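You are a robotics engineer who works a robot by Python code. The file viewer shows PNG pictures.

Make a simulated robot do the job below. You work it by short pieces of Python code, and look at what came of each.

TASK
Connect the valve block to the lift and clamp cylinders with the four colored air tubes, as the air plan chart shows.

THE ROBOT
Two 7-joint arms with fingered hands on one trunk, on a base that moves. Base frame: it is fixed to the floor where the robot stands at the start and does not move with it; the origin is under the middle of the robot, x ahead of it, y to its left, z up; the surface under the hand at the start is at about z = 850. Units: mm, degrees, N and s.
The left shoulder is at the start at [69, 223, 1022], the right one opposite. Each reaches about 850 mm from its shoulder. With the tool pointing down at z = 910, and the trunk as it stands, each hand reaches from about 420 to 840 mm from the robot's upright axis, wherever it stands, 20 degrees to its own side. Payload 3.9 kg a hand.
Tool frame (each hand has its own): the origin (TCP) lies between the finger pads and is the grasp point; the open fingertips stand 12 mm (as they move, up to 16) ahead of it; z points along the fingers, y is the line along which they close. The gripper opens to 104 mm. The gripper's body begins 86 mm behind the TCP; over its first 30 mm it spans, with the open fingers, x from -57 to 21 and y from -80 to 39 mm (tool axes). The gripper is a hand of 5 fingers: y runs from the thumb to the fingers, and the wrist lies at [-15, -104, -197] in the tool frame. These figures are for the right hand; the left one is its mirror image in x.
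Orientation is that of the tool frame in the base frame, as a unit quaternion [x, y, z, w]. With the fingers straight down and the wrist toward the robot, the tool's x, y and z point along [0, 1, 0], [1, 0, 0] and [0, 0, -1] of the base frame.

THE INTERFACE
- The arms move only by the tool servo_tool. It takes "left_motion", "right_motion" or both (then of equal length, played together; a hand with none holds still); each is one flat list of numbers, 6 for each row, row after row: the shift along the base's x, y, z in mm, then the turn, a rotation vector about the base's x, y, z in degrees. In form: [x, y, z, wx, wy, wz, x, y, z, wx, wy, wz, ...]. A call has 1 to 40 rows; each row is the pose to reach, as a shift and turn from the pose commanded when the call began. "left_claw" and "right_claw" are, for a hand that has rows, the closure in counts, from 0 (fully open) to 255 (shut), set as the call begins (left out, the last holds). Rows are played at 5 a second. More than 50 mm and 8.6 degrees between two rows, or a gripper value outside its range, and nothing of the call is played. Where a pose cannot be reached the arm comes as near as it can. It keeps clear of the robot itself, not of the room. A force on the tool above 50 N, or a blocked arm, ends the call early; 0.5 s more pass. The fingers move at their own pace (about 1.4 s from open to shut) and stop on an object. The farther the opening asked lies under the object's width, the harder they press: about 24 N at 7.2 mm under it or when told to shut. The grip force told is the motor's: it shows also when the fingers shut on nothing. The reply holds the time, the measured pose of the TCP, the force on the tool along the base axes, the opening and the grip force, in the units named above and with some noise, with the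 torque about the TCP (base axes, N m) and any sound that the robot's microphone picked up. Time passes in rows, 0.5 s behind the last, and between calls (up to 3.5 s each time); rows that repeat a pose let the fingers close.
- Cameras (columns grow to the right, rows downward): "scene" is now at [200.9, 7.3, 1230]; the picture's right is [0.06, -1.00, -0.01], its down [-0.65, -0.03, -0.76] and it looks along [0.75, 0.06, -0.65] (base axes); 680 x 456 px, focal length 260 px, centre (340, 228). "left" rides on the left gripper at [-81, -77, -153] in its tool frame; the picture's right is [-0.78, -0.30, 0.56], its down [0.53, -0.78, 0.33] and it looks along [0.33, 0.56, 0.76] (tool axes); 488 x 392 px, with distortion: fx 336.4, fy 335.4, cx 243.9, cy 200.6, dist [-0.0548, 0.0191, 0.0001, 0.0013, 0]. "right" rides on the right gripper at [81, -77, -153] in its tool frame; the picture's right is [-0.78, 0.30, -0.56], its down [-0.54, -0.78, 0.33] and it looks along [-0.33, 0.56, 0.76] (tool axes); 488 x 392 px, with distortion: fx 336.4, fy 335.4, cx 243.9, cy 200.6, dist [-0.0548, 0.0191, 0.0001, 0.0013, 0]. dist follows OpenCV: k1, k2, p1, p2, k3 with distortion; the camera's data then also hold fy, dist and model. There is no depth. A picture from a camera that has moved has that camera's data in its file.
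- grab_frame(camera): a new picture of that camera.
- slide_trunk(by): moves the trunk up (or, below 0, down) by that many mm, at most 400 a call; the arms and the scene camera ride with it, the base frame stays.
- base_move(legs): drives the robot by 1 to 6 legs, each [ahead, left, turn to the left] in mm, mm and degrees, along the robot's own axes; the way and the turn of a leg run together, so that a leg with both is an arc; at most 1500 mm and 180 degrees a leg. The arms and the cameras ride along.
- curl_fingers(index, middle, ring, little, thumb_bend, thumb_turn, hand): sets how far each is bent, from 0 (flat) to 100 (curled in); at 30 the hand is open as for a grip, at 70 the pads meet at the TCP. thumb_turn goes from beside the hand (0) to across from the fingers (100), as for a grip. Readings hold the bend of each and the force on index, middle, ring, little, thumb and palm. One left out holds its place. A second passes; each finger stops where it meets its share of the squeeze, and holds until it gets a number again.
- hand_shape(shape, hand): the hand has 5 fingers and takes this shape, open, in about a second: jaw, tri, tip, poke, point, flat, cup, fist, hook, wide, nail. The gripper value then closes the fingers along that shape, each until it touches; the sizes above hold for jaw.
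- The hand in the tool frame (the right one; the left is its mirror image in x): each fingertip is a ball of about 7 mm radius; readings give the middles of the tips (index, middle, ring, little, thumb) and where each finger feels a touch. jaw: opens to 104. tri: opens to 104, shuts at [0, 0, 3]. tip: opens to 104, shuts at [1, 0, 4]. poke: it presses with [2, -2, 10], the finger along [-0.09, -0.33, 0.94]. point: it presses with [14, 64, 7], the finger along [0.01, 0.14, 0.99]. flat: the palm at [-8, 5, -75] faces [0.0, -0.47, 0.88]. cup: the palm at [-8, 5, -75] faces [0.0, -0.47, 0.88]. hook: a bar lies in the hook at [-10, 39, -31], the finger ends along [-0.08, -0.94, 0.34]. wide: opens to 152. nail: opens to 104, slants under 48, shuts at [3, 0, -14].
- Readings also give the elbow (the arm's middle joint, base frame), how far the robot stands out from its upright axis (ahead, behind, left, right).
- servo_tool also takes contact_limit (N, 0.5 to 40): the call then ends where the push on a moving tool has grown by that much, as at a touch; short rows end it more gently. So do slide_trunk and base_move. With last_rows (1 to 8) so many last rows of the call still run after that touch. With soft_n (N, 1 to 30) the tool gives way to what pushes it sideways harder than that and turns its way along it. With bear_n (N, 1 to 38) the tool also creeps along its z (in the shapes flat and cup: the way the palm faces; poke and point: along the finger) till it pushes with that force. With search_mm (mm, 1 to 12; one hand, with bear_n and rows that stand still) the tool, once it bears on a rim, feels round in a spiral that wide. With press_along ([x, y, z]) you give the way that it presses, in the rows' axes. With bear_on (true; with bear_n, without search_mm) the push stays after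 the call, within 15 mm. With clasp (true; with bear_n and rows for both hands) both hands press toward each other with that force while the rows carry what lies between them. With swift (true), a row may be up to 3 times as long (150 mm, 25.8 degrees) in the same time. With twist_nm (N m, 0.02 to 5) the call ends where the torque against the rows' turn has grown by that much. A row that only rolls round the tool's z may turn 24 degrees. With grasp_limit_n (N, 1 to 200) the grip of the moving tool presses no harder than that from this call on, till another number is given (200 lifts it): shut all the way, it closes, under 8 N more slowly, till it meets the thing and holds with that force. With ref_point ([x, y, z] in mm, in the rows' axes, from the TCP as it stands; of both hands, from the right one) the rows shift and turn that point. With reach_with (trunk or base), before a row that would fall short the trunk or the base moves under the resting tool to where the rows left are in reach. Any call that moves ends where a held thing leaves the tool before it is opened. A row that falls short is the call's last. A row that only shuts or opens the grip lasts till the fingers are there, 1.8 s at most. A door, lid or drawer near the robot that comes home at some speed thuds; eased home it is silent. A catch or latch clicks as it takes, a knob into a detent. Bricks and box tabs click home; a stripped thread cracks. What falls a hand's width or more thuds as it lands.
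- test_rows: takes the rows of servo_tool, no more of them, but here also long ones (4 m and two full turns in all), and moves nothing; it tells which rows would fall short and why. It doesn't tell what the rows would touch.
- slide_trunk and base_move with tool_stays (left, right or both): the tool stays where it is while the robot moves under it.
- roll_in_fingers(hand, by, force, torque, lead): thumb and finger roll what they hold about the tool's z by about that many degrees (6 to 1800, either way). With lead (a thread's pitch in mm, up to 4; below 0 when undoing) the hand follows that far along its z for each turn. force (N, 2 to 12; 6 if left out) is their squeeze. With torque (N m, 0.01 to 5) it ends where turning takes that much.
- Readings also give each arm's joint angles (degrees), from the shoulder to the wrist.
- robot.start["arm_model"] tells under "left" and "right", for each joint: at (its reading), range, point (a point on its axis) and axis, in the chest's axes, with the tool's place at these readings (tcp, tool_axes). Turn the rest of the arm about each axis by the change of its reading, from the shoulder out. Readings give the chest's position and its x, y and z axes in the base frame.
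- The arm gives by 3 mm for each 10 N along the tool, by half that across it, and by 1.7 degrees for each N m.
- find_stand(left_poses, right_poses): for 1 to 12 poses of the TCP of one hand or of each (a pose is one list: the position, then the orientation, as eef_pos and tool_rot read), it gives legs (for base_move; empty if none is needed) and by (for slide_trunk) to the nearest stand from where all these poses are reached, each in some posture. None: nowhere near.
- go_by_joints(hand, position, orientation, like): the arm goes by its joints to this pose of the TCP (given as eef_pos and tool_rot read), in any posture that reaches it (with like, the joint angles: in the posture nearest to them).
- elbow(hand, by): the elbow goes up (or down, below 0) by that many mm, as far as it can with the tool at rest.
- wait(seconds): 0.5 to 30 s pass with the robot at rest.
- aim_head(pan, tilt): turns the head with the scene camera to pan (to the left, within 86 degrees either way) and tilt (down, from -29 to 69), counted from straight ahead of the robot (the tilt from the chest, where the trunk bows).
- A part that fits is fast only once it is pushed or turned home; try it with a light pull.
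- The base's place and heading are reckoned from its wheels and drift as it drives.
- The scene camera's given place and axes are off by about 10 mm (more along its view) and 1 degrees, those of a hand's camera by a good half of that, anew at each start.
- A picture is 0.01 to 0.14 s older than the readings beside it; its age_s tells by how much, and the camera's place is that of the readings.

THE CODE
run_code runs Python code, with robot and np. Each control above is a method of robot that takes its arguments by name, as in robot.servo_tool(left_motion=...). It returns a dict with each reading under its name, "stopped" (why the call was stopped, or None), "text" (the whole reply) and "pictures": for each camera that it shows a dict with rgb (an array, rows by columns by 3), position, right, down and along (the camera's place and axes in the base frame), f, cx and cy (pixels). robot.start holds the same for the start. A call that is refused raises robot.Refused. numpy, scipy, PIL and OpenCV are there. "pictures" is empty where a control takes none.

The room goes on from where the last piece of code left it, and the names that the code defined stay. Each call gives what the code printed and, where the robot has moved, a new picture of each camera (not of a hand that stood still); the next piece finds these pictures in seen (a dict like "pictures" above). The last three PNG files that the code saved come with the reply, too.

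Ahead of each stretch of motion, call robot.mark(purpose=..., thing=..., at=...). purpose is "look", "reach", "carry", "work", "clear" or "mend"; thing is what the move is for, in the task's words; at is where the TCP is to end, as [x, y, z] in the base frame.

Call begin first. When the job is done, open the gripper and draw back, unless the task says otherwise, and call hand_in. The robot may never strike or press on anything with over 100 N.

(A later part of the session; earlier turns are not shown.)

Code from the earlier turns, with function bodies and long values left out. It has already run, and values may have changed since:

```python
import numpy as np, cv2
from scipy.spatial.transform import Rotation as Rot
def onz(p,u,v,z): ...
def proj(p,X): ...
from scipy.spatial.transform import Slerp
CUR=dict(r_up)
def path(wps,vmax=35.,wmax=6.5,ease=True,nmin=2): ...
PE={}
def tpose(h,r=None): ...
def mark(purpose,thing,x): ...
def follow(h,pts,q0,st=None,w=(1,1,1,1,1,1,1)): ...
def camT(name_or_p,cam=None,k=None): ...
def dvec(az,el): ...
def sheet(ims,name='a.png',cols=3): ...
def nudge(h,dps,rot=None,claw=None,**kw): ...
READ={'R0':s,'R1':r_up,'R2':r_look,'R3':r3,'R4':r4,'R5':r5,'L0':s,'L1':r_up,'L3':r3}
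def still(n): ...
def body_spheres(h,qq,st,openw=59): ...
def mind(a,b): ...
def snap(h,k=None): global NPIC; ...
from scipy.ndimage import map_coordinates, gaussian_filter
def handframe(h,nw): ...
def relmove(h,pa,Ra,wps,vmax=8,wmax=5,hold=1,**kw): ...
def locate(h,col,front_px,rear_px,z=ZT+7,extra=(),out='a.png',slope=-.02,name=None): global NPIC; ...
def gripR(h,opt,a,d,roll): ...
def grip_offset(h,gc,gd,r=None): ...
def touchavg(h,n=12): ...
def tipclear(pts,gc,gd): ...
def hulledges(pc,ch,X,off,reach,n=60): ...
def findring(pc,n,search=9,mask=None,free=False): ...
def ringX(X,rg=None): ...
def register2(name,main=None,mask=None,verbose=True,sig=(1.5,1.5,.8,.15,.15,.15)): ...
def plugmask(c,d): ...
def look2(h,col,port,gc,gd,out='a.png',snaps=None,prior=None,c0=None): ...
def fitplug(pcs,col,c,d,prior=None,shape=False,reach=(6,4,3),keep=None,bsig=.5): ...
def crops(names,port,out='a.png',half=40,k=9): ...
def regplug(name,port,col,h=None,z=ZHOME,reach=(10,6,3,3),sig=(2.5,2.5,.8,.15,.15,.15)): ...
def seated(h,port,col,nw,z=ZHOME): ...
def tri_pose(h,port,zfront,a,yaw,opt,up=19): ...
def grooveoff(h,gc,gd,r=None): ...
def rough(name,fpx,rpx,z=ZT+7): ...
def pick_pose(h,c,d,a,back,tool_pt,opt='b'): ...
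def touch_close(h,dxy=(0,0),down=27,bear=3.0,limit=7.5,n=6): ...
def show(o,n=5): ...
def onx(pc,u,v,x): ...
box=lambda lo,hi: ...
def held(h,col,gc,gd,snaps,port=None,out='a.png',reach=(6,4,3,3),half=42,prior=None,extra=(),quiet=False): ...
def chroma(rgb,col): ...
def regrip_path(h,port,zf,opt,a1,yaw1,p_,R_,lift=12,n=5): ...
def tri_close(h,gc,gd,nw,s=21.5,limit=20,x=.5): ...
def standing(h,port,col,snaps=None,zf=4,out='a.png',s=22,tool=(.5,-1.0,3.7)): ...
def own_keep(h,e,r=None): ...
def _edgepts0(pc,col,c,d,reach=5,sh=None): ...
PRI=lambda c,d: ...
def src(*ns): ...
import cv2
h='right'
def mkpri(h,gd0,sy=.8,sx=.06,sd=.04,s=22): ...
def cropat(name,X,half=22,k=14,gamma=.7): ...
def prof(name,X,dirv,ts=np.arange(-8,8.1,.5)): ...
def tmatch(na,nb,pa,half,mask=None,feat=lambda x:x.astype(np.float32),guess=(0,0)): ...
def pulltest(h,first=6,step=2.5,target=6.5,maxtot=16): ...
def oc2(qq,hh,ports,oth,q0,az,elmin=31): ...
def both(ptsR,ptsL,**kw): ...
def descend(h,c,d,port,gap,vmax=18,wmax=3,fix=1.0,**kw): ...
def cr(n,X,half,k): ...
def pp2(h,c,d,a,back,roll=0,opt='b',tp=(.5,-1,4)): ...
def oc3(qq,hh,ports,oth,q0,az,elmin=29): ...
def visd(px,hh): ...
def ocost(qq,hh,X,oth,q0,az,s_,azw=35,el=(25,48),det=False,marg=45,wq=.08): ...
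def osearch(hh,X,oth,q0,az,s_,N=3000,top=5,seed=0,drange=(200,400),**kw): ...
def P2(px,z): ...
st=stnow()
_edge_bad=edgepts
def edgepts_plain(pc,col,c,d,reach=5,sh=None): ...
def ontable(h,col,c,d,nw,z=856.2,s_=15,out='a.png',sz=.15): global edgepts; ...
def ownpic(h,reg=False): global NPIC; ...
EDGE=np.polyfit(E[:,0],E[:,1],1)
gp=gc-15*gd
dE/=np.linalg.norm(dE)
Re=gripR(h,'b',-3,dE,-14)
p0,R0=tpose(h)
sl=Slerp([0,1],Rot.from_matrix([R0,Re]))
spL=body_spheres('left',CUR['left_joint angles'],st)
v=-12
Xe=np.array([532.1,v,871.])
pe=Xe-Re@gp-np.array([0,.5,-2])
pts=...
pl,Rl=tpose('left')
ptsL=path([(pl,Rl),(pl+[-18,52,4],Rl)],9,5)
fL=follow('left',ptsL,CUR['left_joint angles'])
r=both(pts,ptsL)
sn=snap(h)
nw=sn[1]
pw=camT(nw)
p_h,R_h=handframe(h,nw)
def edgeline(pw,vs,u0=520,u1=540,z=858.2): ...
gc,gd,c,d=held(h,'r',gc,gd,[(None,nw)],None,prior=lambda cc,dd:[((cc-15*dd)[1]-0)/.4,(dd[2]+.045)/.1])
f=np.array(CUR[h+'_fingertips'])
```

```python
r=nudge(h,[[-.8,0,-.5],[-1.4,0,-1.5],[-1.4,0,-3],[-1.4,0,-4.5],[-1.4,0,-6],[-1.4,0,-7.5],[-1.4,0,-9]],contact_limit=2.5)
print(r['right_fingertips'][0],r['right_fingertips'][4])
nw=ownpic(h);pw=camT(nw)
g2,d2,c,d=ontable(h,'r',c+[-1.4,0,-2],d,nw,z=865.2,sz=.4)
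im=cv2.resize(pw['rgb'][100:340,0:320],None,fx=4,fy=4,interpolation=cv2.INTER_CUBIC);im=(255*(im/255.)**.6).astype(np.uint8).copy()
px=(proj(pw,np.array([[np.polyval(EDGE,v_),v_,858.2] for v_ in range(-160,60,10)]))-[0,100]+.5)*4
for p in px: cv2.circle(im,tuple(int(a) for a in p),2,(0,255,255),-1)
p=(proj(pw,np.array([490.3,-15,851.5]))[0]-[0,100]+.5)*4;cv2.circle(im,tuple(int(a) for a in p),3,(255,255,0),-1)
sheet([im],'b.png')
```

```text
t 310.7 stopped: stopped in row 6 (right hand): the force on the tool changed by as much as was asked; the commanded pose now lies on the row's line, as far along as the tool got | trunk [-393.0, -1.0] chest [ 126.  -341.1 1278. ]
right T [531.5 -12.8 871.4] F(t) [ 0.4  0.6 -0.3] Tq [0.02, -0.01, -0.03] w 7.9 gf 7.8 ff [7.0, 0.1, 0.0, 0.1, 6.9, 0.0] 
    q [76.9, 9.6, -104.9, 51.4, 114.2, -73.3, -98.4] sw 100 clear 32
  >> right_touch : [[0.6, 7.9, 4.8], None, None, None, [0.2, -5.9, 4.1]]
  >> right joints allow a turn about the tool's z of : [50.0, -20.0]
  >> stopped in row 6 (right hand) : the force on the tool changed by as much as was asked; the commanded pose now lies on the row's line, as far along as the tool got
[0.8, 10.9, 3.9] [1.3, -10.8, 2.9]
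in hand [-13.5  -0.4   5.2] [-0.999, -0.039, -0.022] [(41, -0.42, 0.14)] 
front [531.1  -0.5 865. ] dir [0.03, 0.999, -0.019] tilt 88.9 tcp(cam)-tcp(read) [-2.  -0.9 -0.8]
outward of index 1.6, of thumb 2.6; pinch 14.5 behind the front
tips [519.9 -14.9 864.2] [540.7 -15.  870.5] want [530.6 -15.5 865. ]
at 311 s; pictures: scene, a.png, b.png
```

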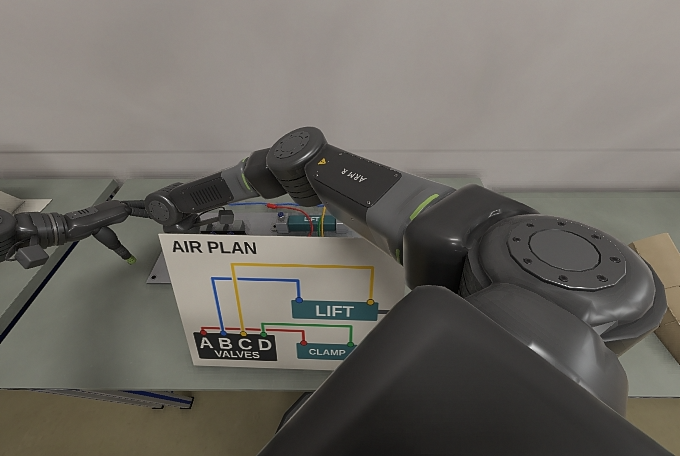

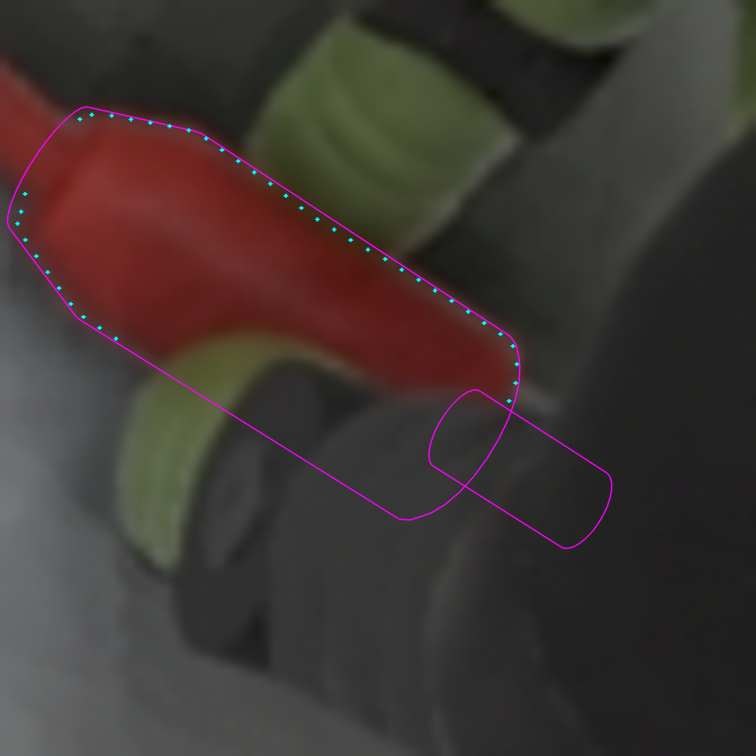

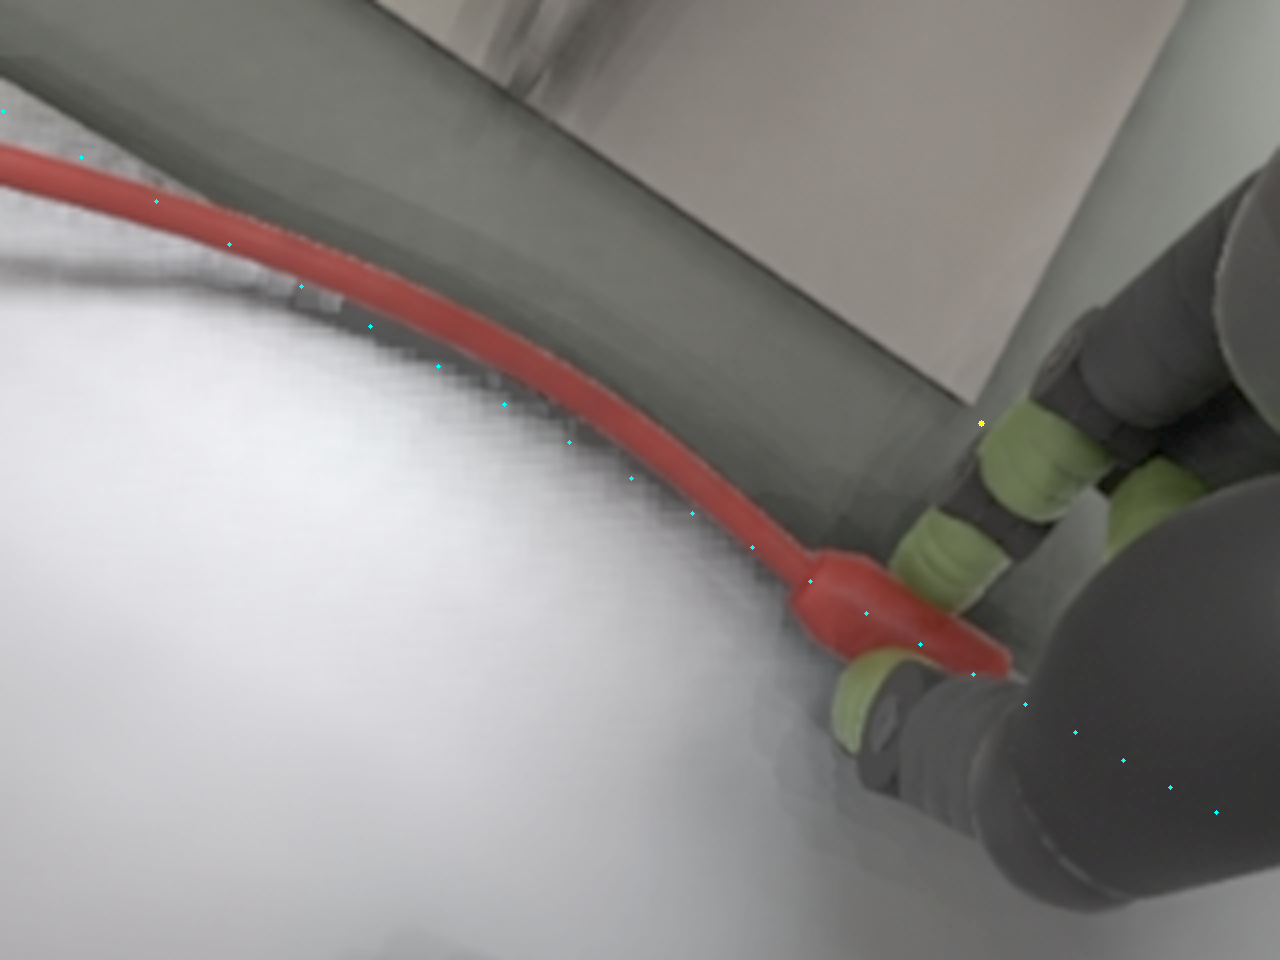

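```python
p_h,R_h=handframe(h,nw);mid=np.array([.7,0,3.5]);X0=p_h+R_h@mid;X1=X0+[-.8,-4,-.8]
R1=gripR(h,'b',38,dE,-14);sl=Slerp([0,1],Rot.from_matrix([R_h,R1]))
wps=[(X0+(X1-X0)*t+[0,0,.8*np.sin(np.pi*t)]-sl(t).as_matrix()@mid,sl(t).as_matrix()) for t in (.25,.5,.75,1)]
print(follow(h,path([(p_h,R_h)]+wps,8,5.5),CUR[h+'_joint angles'])[:,8:].min(0))
r=nudge(h,still(2),claw=210)
print(r['right_fingertips'][0],r['right_fingertips'][4])
r=relmove(h,p_h,R_h,wps,vmax=8,wmax=5.5,hold=1)
sn=snap(h)
for n in sn: register2(n,sig=(3,3,1.5,.2,.2,.2))
sheet([cv2.resize(camT(n)['rgb'],(976,784),interpolation=cv2.INTER_CUBIC) for n in sn],'b.png',cols=2)
```

```text
[28.6  6.7 15.3]
t 313.1 stopped: None | trunk [-393.0, -1.0] chest [ 125.9 -341.1 1278. ]
right T [530.7 -12.7 874.4] F(t) [-0.8  0.2 -0.2] Tq [-0.02, 0.01, 0.01] w 16.6 gf 0.0 ff [0.1, 0.1, 0.0, 0.0, 0.0, 0.0] 
    q [77.0, 9.5, -104.8, 51.2, 114.3, -73.5, -98.5] sw 100 clear 32
  >> left_mean force : [-0.24, 0.19, 0.09]
  >> right_mean force : [0.09, -0.01, -0.29]
  >> right joints allow a turn about the tool's z of : [50.0, -20.0]
[-0.4, 15.5, 4.0] [0.4, -16.7, 2.3]
t 315.9 stopped: None | trunk [-393.0, -1.0] chest [ 126.3 -343.4 1276.6]
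right T [530.5 -21.  872.8] F(t) [ 1.3 -0.3 -0.7] Tq [-0.02, -0.03, 0.0] w 16.6 gf 0.1 ff [0.0, 0.0, 0.0, 0.0, 0.1, 0.1] 
    q [67.9, 35.8, -96.4, 85.3, 106.6, -38.8, -119.6] sw 93 clear 32
  >> right joints allow a turn about the tool's z of : [220.0, -180.0]
o115 pe [-1.57, 2.84, 0.49, -0.04, -0.02, 0.09] {'A': [0.0, -0.3], 'B': [-0.1, 0.1], 'C': [-0.1, 0.3], 'D': [0.2, 0.0]}
w115 no ports
at 316 s; pictures: scene, right, b.png
```

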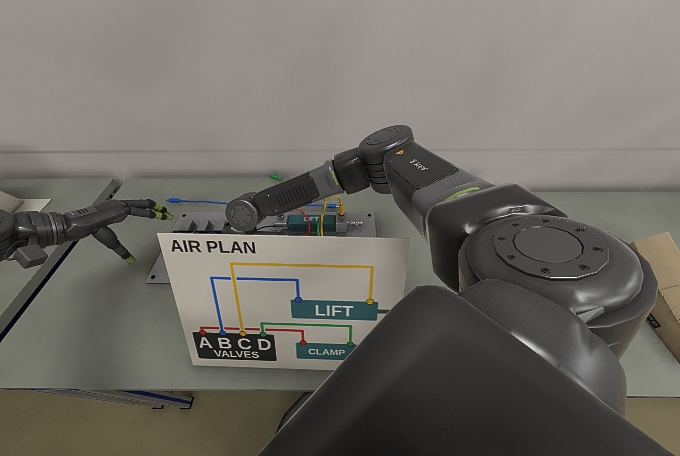

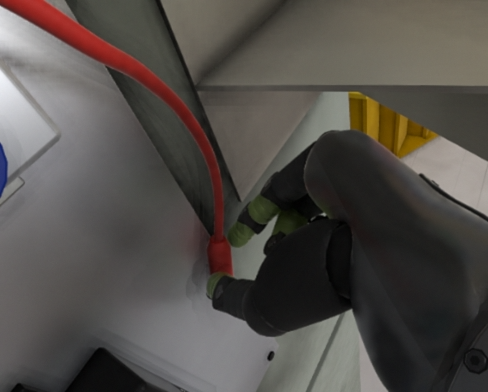

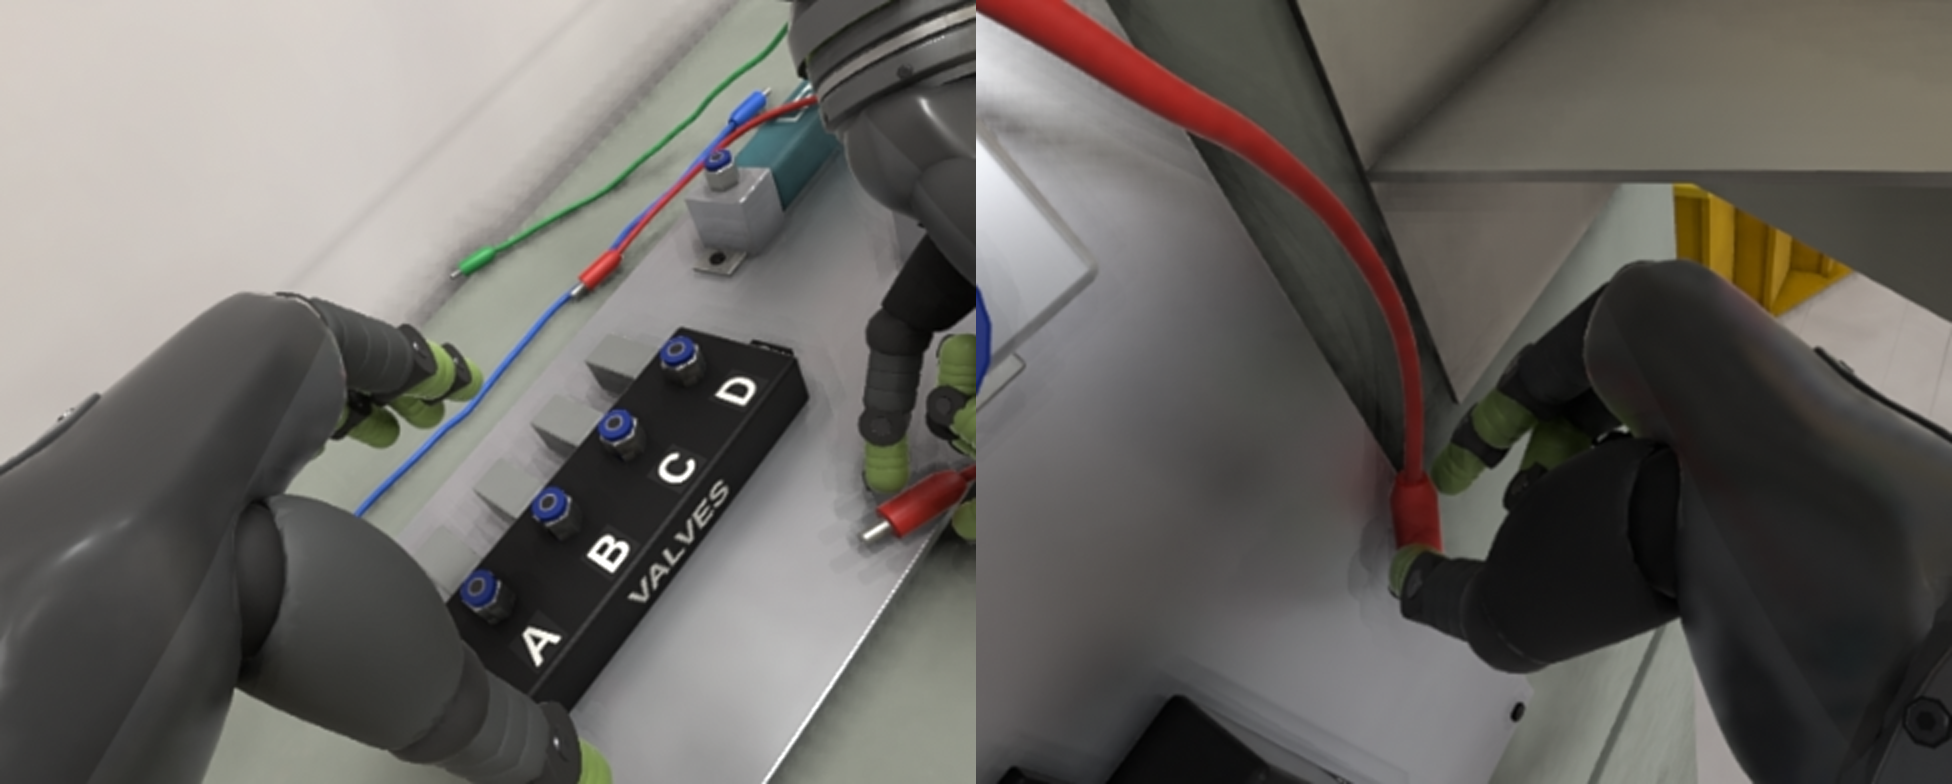

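```python
no,nw=sn;edgepts=edgepts_plain
c,d,_=locate(h,'r',(895/2,517/2),(955/2,480/2),z=865.2,name=no,out='p1.png');cO,dO=c.copy(),d.copy()
c2,d2,_=locate(h,'r',(221,272),(219,243),z=865.2,name=nw,out='p2.png')
edgepts=_edge_bad
pw=camT(nw);print('foot corner',onz(pw,(1456-976)/2,402/2,851.5),'bolt',onz(pw,(1518-976)/2,712/2,859))
for px in ((1190,132),(1300,310),(1397,462),(1530,690)): print('edge',onz(pw,(px[0]-976)/2,px[1]/2,858.2))
po=camT(no)
for px in ((763,783),(850,660),(925,552)): print('edge obs',onz(po,px[0]/2,px[1]/2,858.2))
p_h,R_h=handframe(h,nw);f=np.array(CUR[h+'_fingertips']);print('tips',p_h+R_h@f[0],p_h+R_h@f[4])
```

```text
o115 front [539.5  -2.  864.9] dir [0.391, 0.92, -0.022] az 67 [(61, -0.58, 0.12)]
w115 front [540.7  -5.6 865. ] dir [0.349, 0.937, -0.018] az 70 [(45, -0.73, 0.1)]
foot corner [492.2 -20.  851.5] bolt [539.6 161.2 859. ]
edge [ 529.2 -137.5  858.2]
edge [528.3 -95.1 858.2]
edge [526.4 -35.4 858.2]
edge [527.  164.4 858.2]
edge obs [525.2 106.5 858.2]
edge obs [525.2  52.4 858.2]
edge obs [525.1   1.1 858.2]
tips [516.3 -17.1 863.9] [547.3 -18.5 872.7]
at 316 s; pictures: p1.png, p2.png
```

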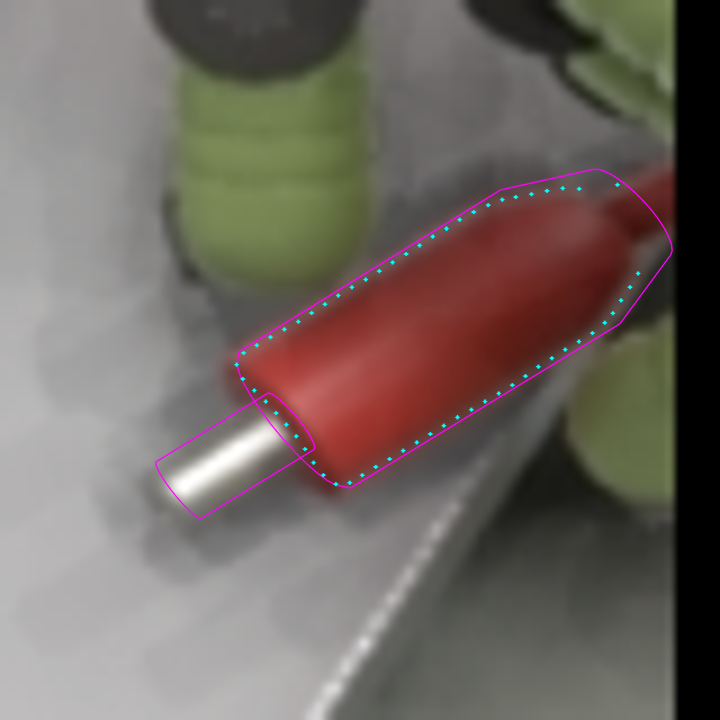

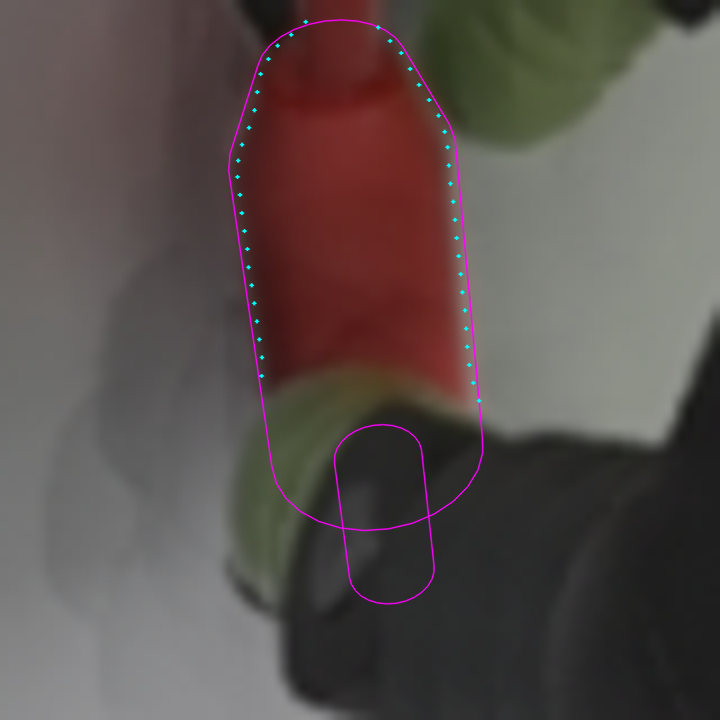

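```python
r=nudge(h,[[.2,-1,-1.5],[.3,-2,-3],[.3,-2,-4.5],[.3,-2,-6],[.3,-2,-7.5],[.3,-2,-9],[.3,-2,-10.5]],contact_limit=2)
print(r['right_fingertips'][0],r['right_fingertips'][4])
if r['stopped']:
    r=nudge(h,still(4),claw=255,grasp_limit_n=9)
    print(r['right_fingertips'][0],r['right_fingertips'][4])
sn=snap(h);no,nw=sn;register2(no,sig=(3,3,1.5,.2,.2,.2))
edgepts=edgepts_plain
c,d,_=locate(h,'r',(895/2,517/2),(955/2,480/2),z=865.2,name=no,out='p1.png')
edgepts=_edge_bad
g2,d2,c2,dd2=ontable(h,'r',c,d,nw,z=865.2,sz=3,out='p2.png')
```

```text
t 317.9 stopped: stopped in row 7 (right hand): the force on the tool changed by as much as was asked; the commanded pose now lies on the row's line, as far along as the tool got | trunk [-391.0, 1.0] chest [ 126.3 -343.3 1276.6]
right T [529.4 -20.3 865.8] F(t) [-0.2  0.6  1.7] Tq [-0.01, 0.03, -0.03] w 17.0 gf 0.0 ff [1.0, 0.0, 0.0, 0.0, 0.1, 0.1] 
    q [66.8, 35.4, -96.0, 84.4, 106.5, -38.5, -120.4] sw 92 clear 29
  >> right_touch : [[2.4, 17.6, 13.3], None, None, None, None]
  >> right joints allow a turn about the tool's z of : [210.0, -180.0]
  >> stopped in row 7 (right hand) : the force on the tool changed by as much as was asked; the commanded pose now lies on the row's line, as far along as the tool got
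[-0.4, 15.5, 4.0] [0.4, -16.7, 2.3]
t 320.1 stopped: None | trunk [-391.0, 1.0] chest [ 126.3 -343.4 1276.6]
right T [528.4 -20.8 866.6] F(t) [-0.3  0.5 -0.2] Tq [0.02, 0.02, 0.01] w 10.6 gf 3.8 ff [3.1, 0.0, 0.0, 0.0, 3.0, 0.0] 
    q [66.9, 35.6, -96.1, 84.7, 106.3, -38.5, -120.2] sw 93 clear 29
  >> left_mean force : [0.13, -0.11, -0.03]
  >> right_mean force : [-0.11, 0.01, 0.31]
  >> right_touch : [[0.5, 6.9, 2.0], None, None, None, [-2.3, -7.7, 3.5]]
  >> right joints allow a turn about the tool's z of : [210.0, -180.0]
[0.4, 11.3, 3.8] [0.3, -13.3, 3.0]
o116 pe [-1.64, 2.76, 0.46, -0.04, -0.02, 0.1] {'A': [0.0, -0.3], 'B': [-0.1, 0.0], 'C': [-0.1, 0.3], 'D': [0.2, 0.0]}
o116 front [533.9  -3.2 864.9] dir [0.243, 0.97, -0.022] az 76 [(58, -0.64, 0.22)]
in hand [-15.   -2.7  13.4] [-0.72, -0.218, 0.659] [(36, -0.53, 0.1)] 
front [531.2  -2.1 864.9] dir [0.221, 0.975, -0.019] tilt 88.9 tcp(cam)-tcp(read) [ 0.  -1.4 -1.2]
outward of index -2.6, of thumb -1.9; pinch 18.0 behind the front
tips [518.3 -20.3 859.5] [542.  -20.5 866.2] want [527.9 -16.7 864.9]
at 320 s; pictures: scene, right, p1.png, p2.png
```

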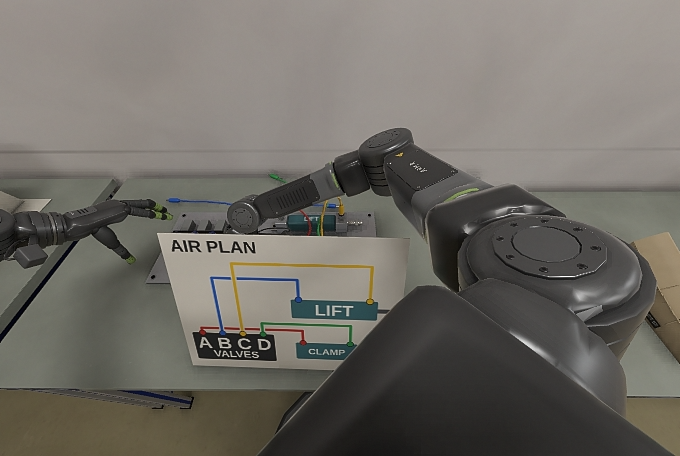

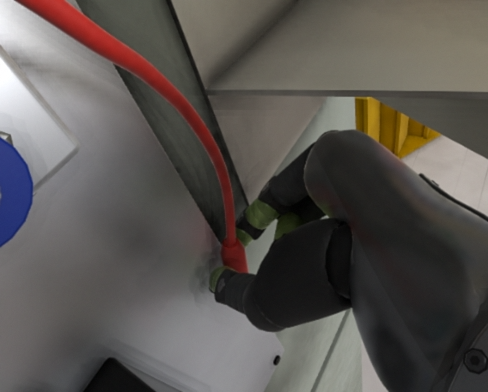

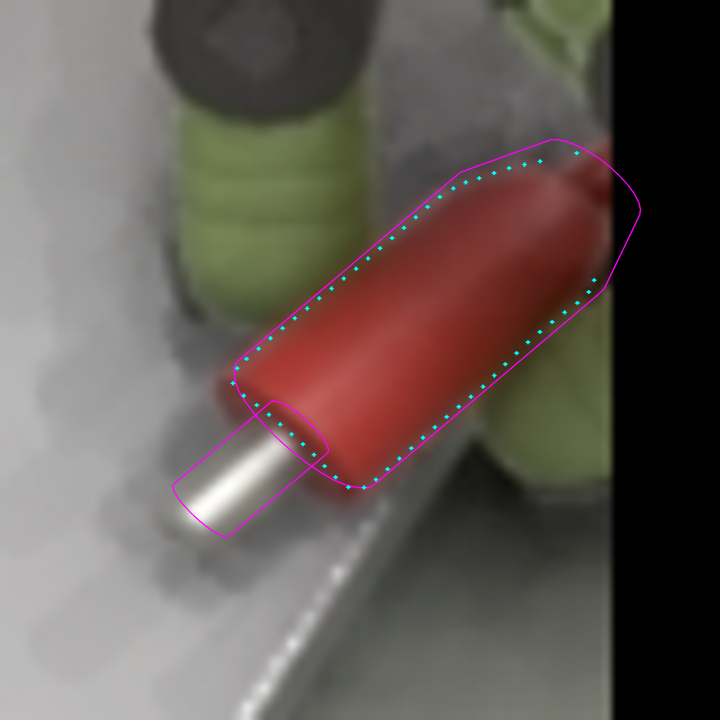

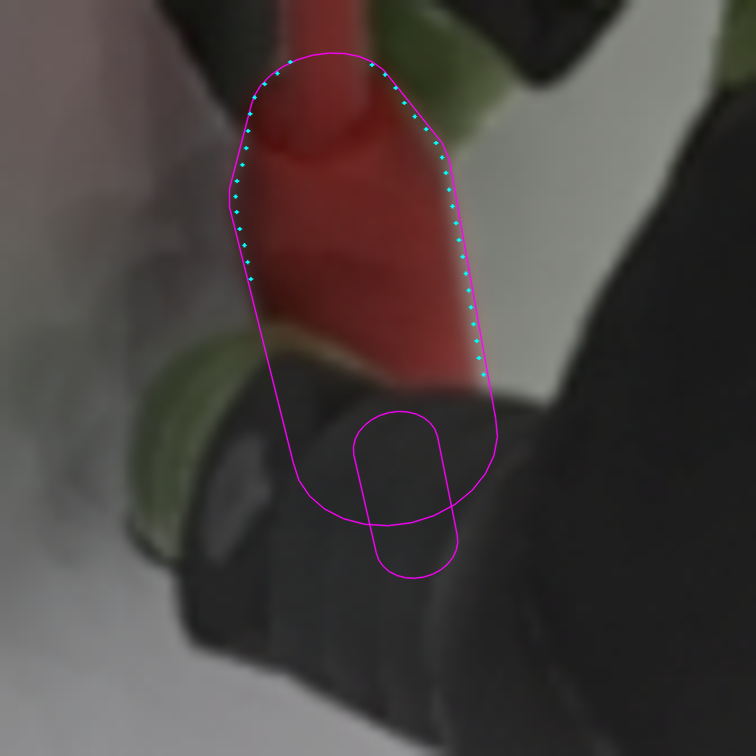

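```python
r=nudge(h,[[.8,0,1.2],[2.6,0,2.3],[2.6,0,2.3]])
print(r['right_fingertips'][0],r['right_fingertips'][4])
r=nudge(h,still(1),claw=215)
print(r['right_fingertips'][0],r['right_fingertips'][4])
r=nudge(h,still(5),claw=255,grasp_limit_n=12)
print(r['right_fingertips'][0],r['right_fingertips'][4])
sn=snap(h);no,nw=sn;register2(no,sig=(3,3,1.5,.2,.2,.2))
edgepts=edgepts_plain
c,d,_=locate(h,'r',(895/2,517/2),(955/2,480/2),z=865.2,name=no,out='p1.png')
edgepts=_edge_bad
g2,d2,c2,dd2=ontable(h,'r',c,d,nw,z=865.2,sz=3,out='p2.png')
```

```text
t 320.8 stopped: None | trunk [-391.0, 1.0] chest [ 126.2 -343.3 1276.6]
right T [533.1 -20.  870.4] F(t) [ 0.4 -0.3  0.2] Tq [-0.02, 0.0, 0.0] w 10.5 gf 4.2 ff [3.2, 0.0, 0.0, 0.0, 2.8, 0.0] 
    q [67.1, 35.7, -95.6, 84.3, 106.9, -39.3, -120.8] sw 92 clear 30
  >> right_touch : [[1.2, 7.4, 2.5], None, None, None, [-2.0, -7.1, 2.6]]
  >> right joints allow a turn about the tool's z of : [210.0, -180.0]
[0.4, 11.3, 3.8] [0.3, -13.3, 3.0]
t 321.6 stopped: None | trunk [-391.0, 1.0] chest [ 126.3 -343.4 1276.6]
right T [533.3 -20.2 870.1] F(t) [-0.3 -0.2 -0.3] Tq [-0.02, 0.03, 0.02] w 13.8 gf 0.1 ff [0.2, 0.0, 0.0, 0.0, 0.1, 0.0] 
    q [67.1, 35.7, -95.6, 84.3, 106.8, -39.2, -120.8] sw 92 clear 30
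  >> left_mean force : [0.09, 0.06, -0.26]
  >> right_mean force : [-0.29, -0.22, -0.15]
  >> right joints allow a turn about the tool's z of : [210.0, -180.0]
[1.0, 14.1, 3.9] [-0.1, -16.0, 3.5]
t 323.2 stopped: None | trunk [-391.0, 1.0] chest [ 126.1 -343.5 1276.6]
right T [533.  -20.3 870.5] F(t) [-0.2  0.4  1.3] Tq [-0.01, 0.04, 0.01] w 8.7 gf 5.3 ff [5.8, 0.0, 0.0, 0.1, 4.6, 0.0] 
    q [67.1, 35.7, -95.6, 84.3, 106.9, -39.3, -120.8] sw 92 clear 30
  >> left_mean force : [0.12, -0.25, 0.08]
  >> right_mean force : [-0.58, -0.24, 0.19]
  >> right_touch : [[0.6, 7.0, 4.3], None, None, None, [-0.9, -5.7, 2.1]]
  >> right joints allow a turn about the tool's z of : [210.0, -180.0]
[0.6, 9.6, 3.7] [0.1, -12.1, 3.1]
o117 pe [-1.61, 2.84, 0.55, -0.04, -0.02, 0.09] {'A': [0.1, -0.3], 'B': [-0.1, 0.0], 'C': [-0.1, 0.3], 'D': [0.2, 0.0]}
o117 front [537.2  -5.8 864.9] dir [0.138, 0.99, -0.02] az 82 [(64, -0.5, 0.29)]
in hand [-9.9 -3.6 12.7] [-0.745, -0.137, 0.653] [] 
front [537.2  -5.8 864.9] dir [0.138, 0.99, -0.02] tilt 88.9 tcp(cam)-tcp(read) [-0.2 -1.2 -2.7]
outward of index 0.1, of thumb 0.9; pinch 14.1 behind the front
tips [524.3 -19.8 862.3] [545.2 -19.6 868.4] want [535.1 -20.7 864.9]
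at 323 s; pictures: scene, right, p1.png, p2.png
```

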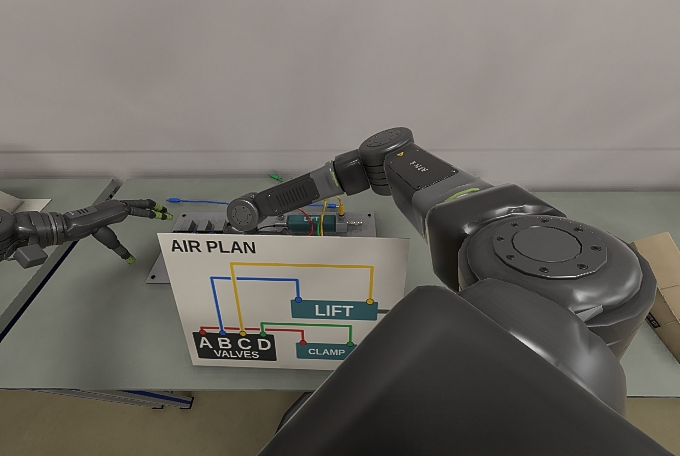

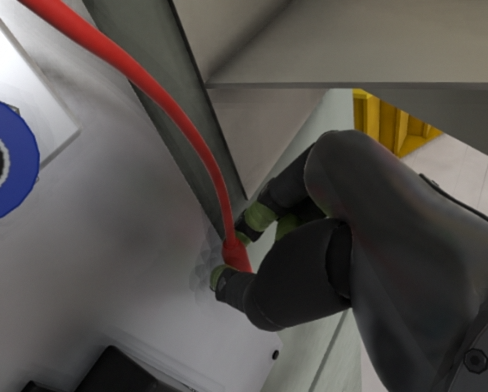

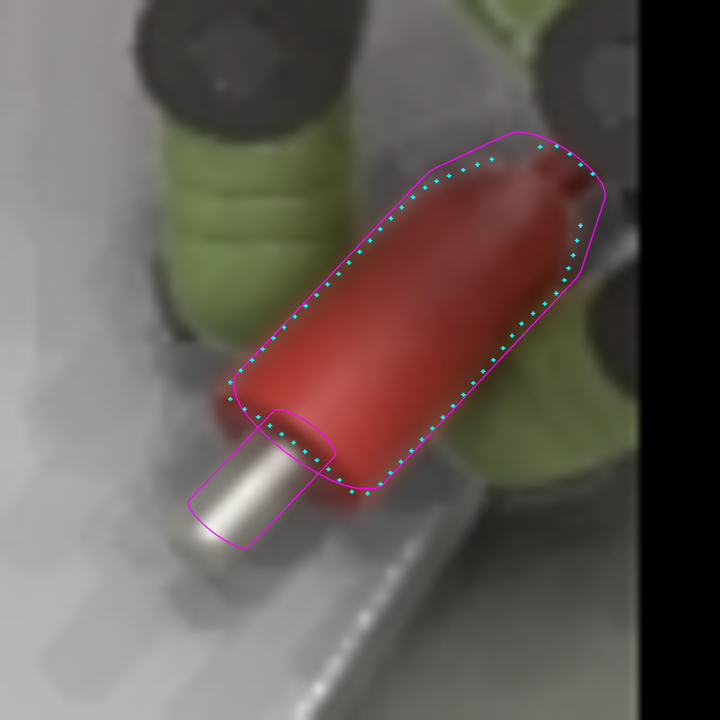

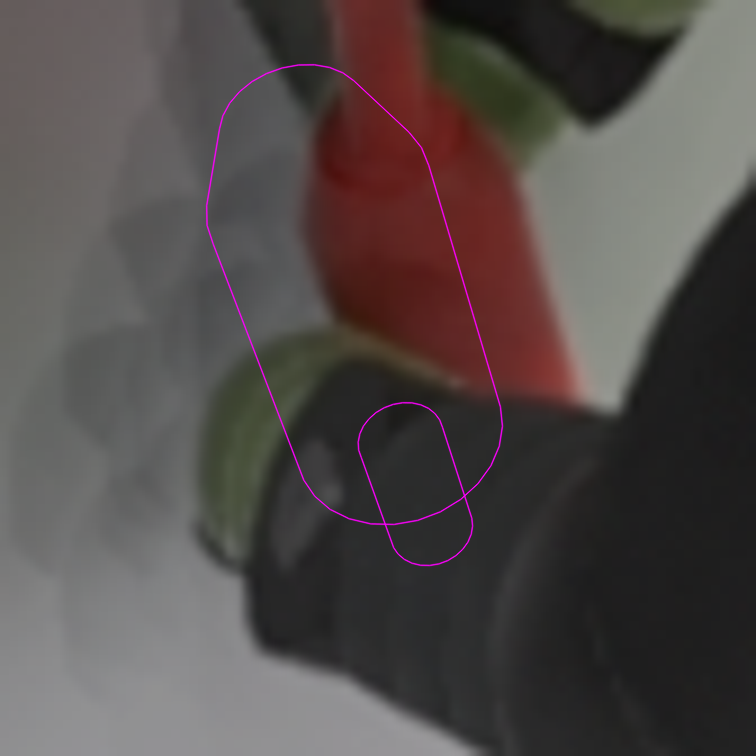

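```python
def ownfit(h,col,gc,gd,nw,out='p2.png',s_=17,sd=.15,reach=(12,8,5,3,3)):
    global edgepts
    f=np.array(READ[nw][h+'_fingertips']);ym=(f[0][1]+f[4][1])/2;gd0=np.array(gd);edgepts=edgepts_plain
    try: o=held(h,col,gc,gd,[(None,nw)],None,out=out,reach=reach,prior=lambda cc,dd:[((cc-s_*dd)[1]-ym)/.3,(dd[0]-gd0[0])/sd,(dd[1]-gd0[1])/sd])
    finally: edgepts=_edge_bad
    grip_offset(h,o[0],o[1],READ[nw]);return o
gd=np.array([-.76,-.12,.64]);gd/=np.linalg.norm(gd);gc=np.array([.3,-1.2,3.4])-3*np.array([.64,0,.77])+18*gd
g2,d2,c2,dd2=ownfit(h,'r',gc,gd,'w117')
g3,d3,c3,dd3=ownfit(h,'r',gc,gd,'w116',out='p3.png')
for z in (865.2,868,871):
    edgepts=edgepts_plain;c,d,_=locate(h,'r',(895/2,517/2),(955/2,480/2),z=z,name=no,out=None) if False else fitplug([camT(no)],'r',c,d,prior=lambda c,d:[((c-13*d)[2]-z)/.15,(d[2]+.02)/.1],reach=(7,5,3))[:3];edgepts=_edge_bad
    print(z,c,d.round(2))
```

```text
in hand [-13.6  -3.4   6.5] [-0.763, -0.126, 0.634] [(36, -0.71, 0.1)] 
front [535.2  -6.8 871.9] dir [0.12, 0.993, 0.003] tilt 90.1 tcp(cam)-tcp(read) [-0.2 -1.2 -2.7]
outward of index -6.8, of thumb -6.0; pinch 12.9 behind the front
in hand [-12.4  -3.7   9.3] [-0.709, -0.16, 0.687] [(37, -0.81, 0.1)] 
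front [531.8  -6.7 866.7] dir [0.171, 0.983, -0.062] tilt 86.5 tcp(cam)-tcp(read) [ 0.  -1.4 -1.2]
outward of index -4.7, of thumb -4.0; pinch 13.5 behind the front
865.2 [536.2  -5.9 867.2] [0.1 1.  0.1]
868 [536.1  -4.3 867.9] [ 0.1  1.  -0. ]
871 [534.3  -2.9 872.7] [0.1 1.  0.1]
at 323 s; pictures: p2.png, p3.png
```

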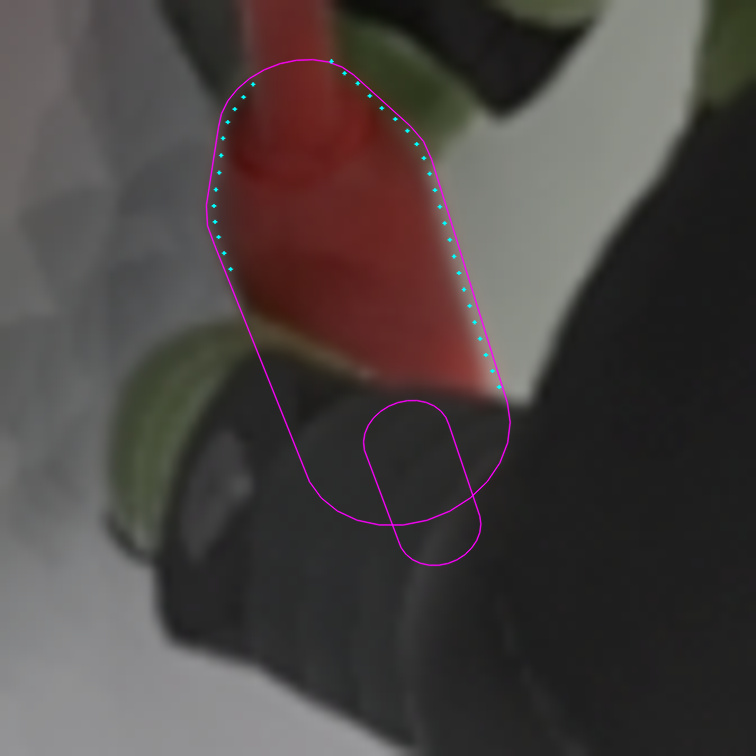

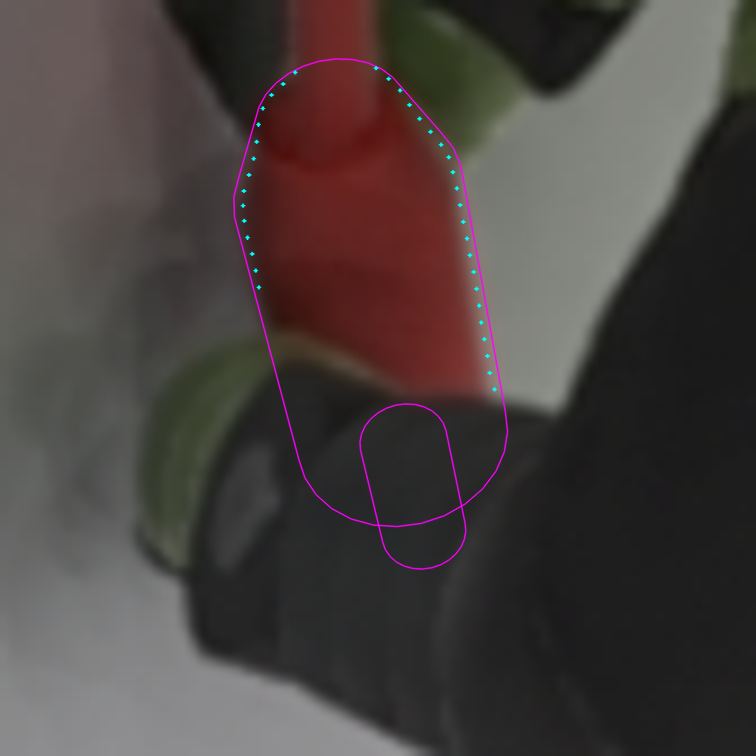

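```python
edgepts=edgepts_plain
def subcorner(name,px,k=16,half=12):
    pc=camT(name);M=np.array([[1/k,0,px[0]-half],[0,1/k,px[1]-half]]);im=cv2.warpAffine(pc['rgb'],M,(2*half*k,2*half*k),flags=cv2.INTER_LANCZOS4|cv2.WARP_INVERSE_MAP)
    im=(255*(im/255.)**.6).astype(np.uint8).copy();cv2.drawMarker(im,(half*k,half*k),(255,0,0),0,10,1);cv2.putText(im,name,(5,20),0,.7,(255,0,0),2);return im
ims=[]
for n in ('115','116','117'):
    no,nw='o'+n,'w'+n;PE[nw]=np.zeros(6)
    c0,d0={'115':(cO,dO),'116':(np.array([533.9,-3.2,864.9]),np.array([.243,.97,-.02])),'117':(np.array([535,-4,870.]),np.array([.13,.99,0]))}[n]
    po,pw=camT(no),camT(nw)
    a1=fitplug([po],'r',c0,d0,prior=lambda c,d:[(c[2]-c0[2])/.3,d[2]/.2],reach=(7,5,3),bsig=.2)
    a2=fitplug([pw],'r',c0,d0,prior=lambda c,d:[(c[2]-c0[2])/.3,d[2]/.2],reach=(12,8,5,3),bsig=.2)
    # each view gives a plane through the axis
    n1=np.cross(a1[0]-po['position'],a1[1]);n2=np.cross(a2[0]-pw['position'],a2[1]);dd=np.cross(n1,n2);dd/=np.linalg.norm(dd)*np.sign(dd[1]);print(n,'dir',dd.round(3).tolist(),'angle between planes',np.degrees(np.arccos(abs(n1@n2)/np.linalg.norm(n1)/np.linalg.norm(n2))).round())
    n1/=np.linalg.norm(n1);n2/=np.linalg.norm(n2);X=np.linalg.solve([n1,n2,[0,1,0]],[n1@po['position'],n2@pw['position'],-20]);p_h,R_h=handframe(h,nw);f=np.array(READ[nw][h+'_fingertips'])
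    print('   axis at v=-20',X,'tips',p_h+R_h@f[0],p_h+R_h@f[4])
    ims.append(subcorner(nw,proj(pw,np.array([490.3,-15,851.5]))[0]))
    im=cropat(no,[533,-18,865],40,9,.6);k=9;u0=proj(po,np.array([533,-18,865.]))[0]
    for j in (0,4):
        X=p_h+R_h@f[j];p=(proj(po,X)[0]-u0+40)*k;cv2.circle(im,tuple(int(a) for a in p),int(7*po['f']/np.linalg.norm(X-po['position'])*k*1.15),(255,255,0),1)
    ims.append(cv2.resize(im,(384,384)))
edgepts=_edge_bad
sheet(ims[0::2]+ims[1::2],'a.png',cols=3)
```

```text
115 dir [0.377, 0.926, 0.009] angle between planes 74.0
   axis at v=-20 [533.  -20.  863.3] tips [516.3 -17.1 863.9] [547.3 -18.5 872.7]
116 dir [0.234, 0.972, -0.008] angle between planes 69.0
   axis at v=-20 [529. -20. 867.] tips [518.3 -20.3 859.5] [542.  -20.5 866.2]
117 dir [0.123, 0.992, 0.016] angle between planes 62.0
   axis at v=-20 [532.8 -20.  871. ] tips [524.3 -19.8 862.3] [545.2 -19.6 868.4]
at 323 s; pictures: a.png
```

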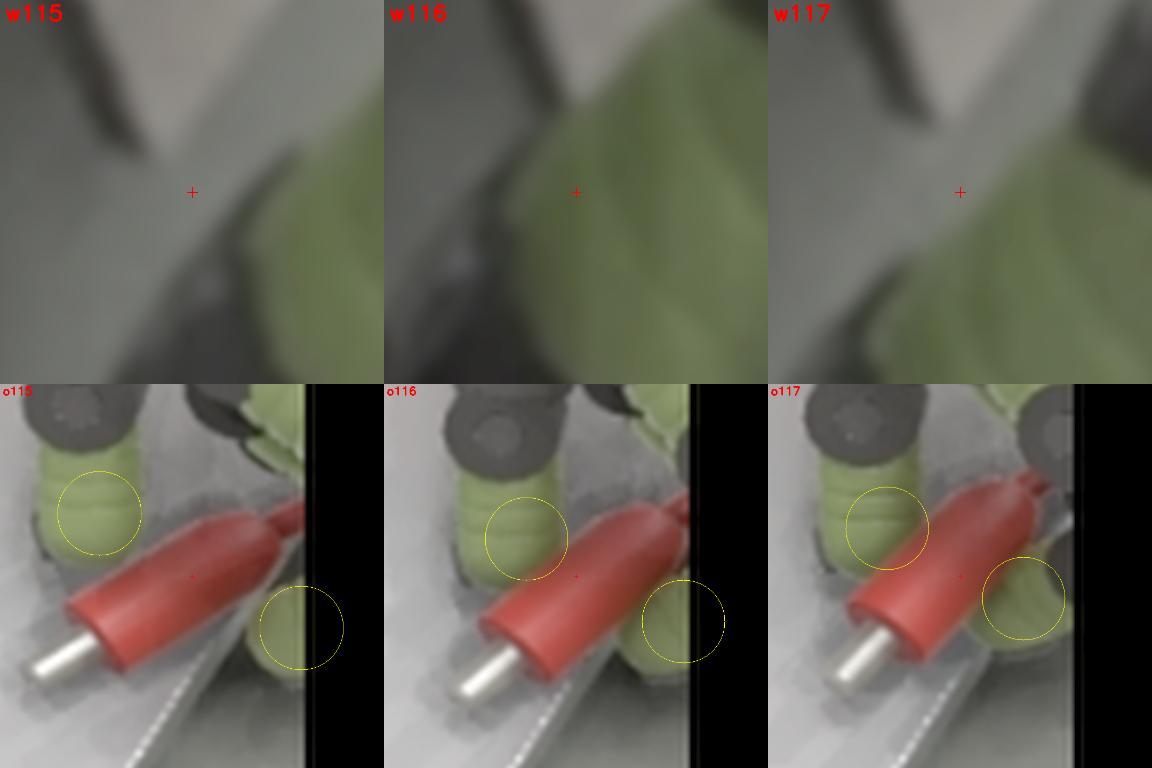

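```python
p_h,R_h=handframe(h,'w117');X0=p_h+R_h@mid;print(X0)
for dv in (25,40):
  for az in (78,67):
    R1=gripR(h,'b',38,dvec(az,0),-14);p1=X0+[-1,dv,0]-R1@mid
    f=follow(h,path([(p_h,R_h),(p1,R1)],10,4),CUR[h+'_joint angles']);print(dv,az,f[:,8:].min(0),f[-1],round(mind(body_spheres('left',CUR['left_joint angles'],st),body_spheres(h,f[-1,:7],st,15))))
```

```text
[533.6 -19.9 864.8]
25 78 [28.8  9.5 13.3] [  70.    32.1 -100.9   84.6   95.7  -29.6  -97.7   95.4   34.    28.8   20.6] 109
25 67 [26.4  8.8 14. ] [  70.1   32.1 -102.2   89.    72.6  -26.7  -66.7   95.4   26.4   19.    30.3] 104
40 78 [28.7 10.2 12.9] [  70.1   29.6 -100.5   81.4   97.5  -30.2  -99.2   94.9   31.2   38.    20.7] 95
40 67 [25.4  9.7 13.4] [  70.2   29.6 -101.7   85.8   75.   -27.   -68.7   94.9   25.4   23.9   30.3] 91
at 323 s; pictures: none, as the robot has not moved
```

```python
R1=gripR(h,'b',38,dvec(77,0),-14);p1=X0+[-2.5,30,.5]-R1@mid;sl=Slerp([0,1],Rot.from_matrix([R_h,R1]));Rm_=sl(.5).as_matrix()
r=relmove(h,p_h,R_h,[(X0+[-1.5,15,3]-Rm_@mid,Rm_),(p1,R1)],vmax=8,wmax=4,hold=0)
print(r['right_fingertips'][0],r['right_fingertips'][4])
r=nudge(h,still(2),claw=198)
sn=snap(h);no,nw=sn;register2(no,sig=(3,3,1.5,.2,.2,.2))
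sheet([cv2.resize(camT(n)['rgb'],(976,784),interpolation=cv2.INTER_CUBIC) for n in sn],'b.png',cols=2)
```

```text
t 324.8 stopped: None | trunk [-391.0, 1.0] chest [ 126.1 -343.1 1276.6]
right T [528.4   8.3 870.6] F(t) [-0.1  0.1 -0.3] Tq [0.04, 0.01, 0.01] w 8.7 gf 5.2 ff [4.6, 0.1, 0.0, 0.1, 4.6, 0.0] 
    q [70.1, 31.6, -100.8, 84.9, 94.1, -29.5, -95.0] sw 95 clear 34
  >> right_touch : [[0.3, 6.3, 2.7], None, None, None, [-0.6, -7.1, 1.9]]
  >> right joints allow a turn about the tool's z of : [110.0, -190.0]
[0.6, 9.6, 3.7] [0.1, -12.1, 3.1]
t 326.5 stopped: None | trunk [-391.0, 1.0] chest [ 126.2 -343.1 1276.6]
right T [528.5   8.3 870.7] F(t) [-0.4  0.1  0.1] Tq [0.02, 0.02, -0.02] w 22.6 gf 0.0 ff [0.0, 0.0, 0.0, 0.0, 0.1, 0.0] 
    q [70.1, 31.6, -100.7, 84.9, 94.2, -29.6, -95.1] sw 95 clear 34
  >> left_mean force : [0.01, 0.01, 0.06]
  >> right_mean force : [0.07, -0.29, 0.07]
  >> right joints allow a turn about the tool's z of : [110.0, -190.0]
o118 pe [-1.54, 2.8, 0.6, -0.04, -0.02, 0.09] {'A': [0.1, -0.3], 'B': [-0.1, 0.1], 'C': [-0.2, 0.3], 'D': [0.2, 0.0]}
at 327 s; pictures: scene, right, b.png
```

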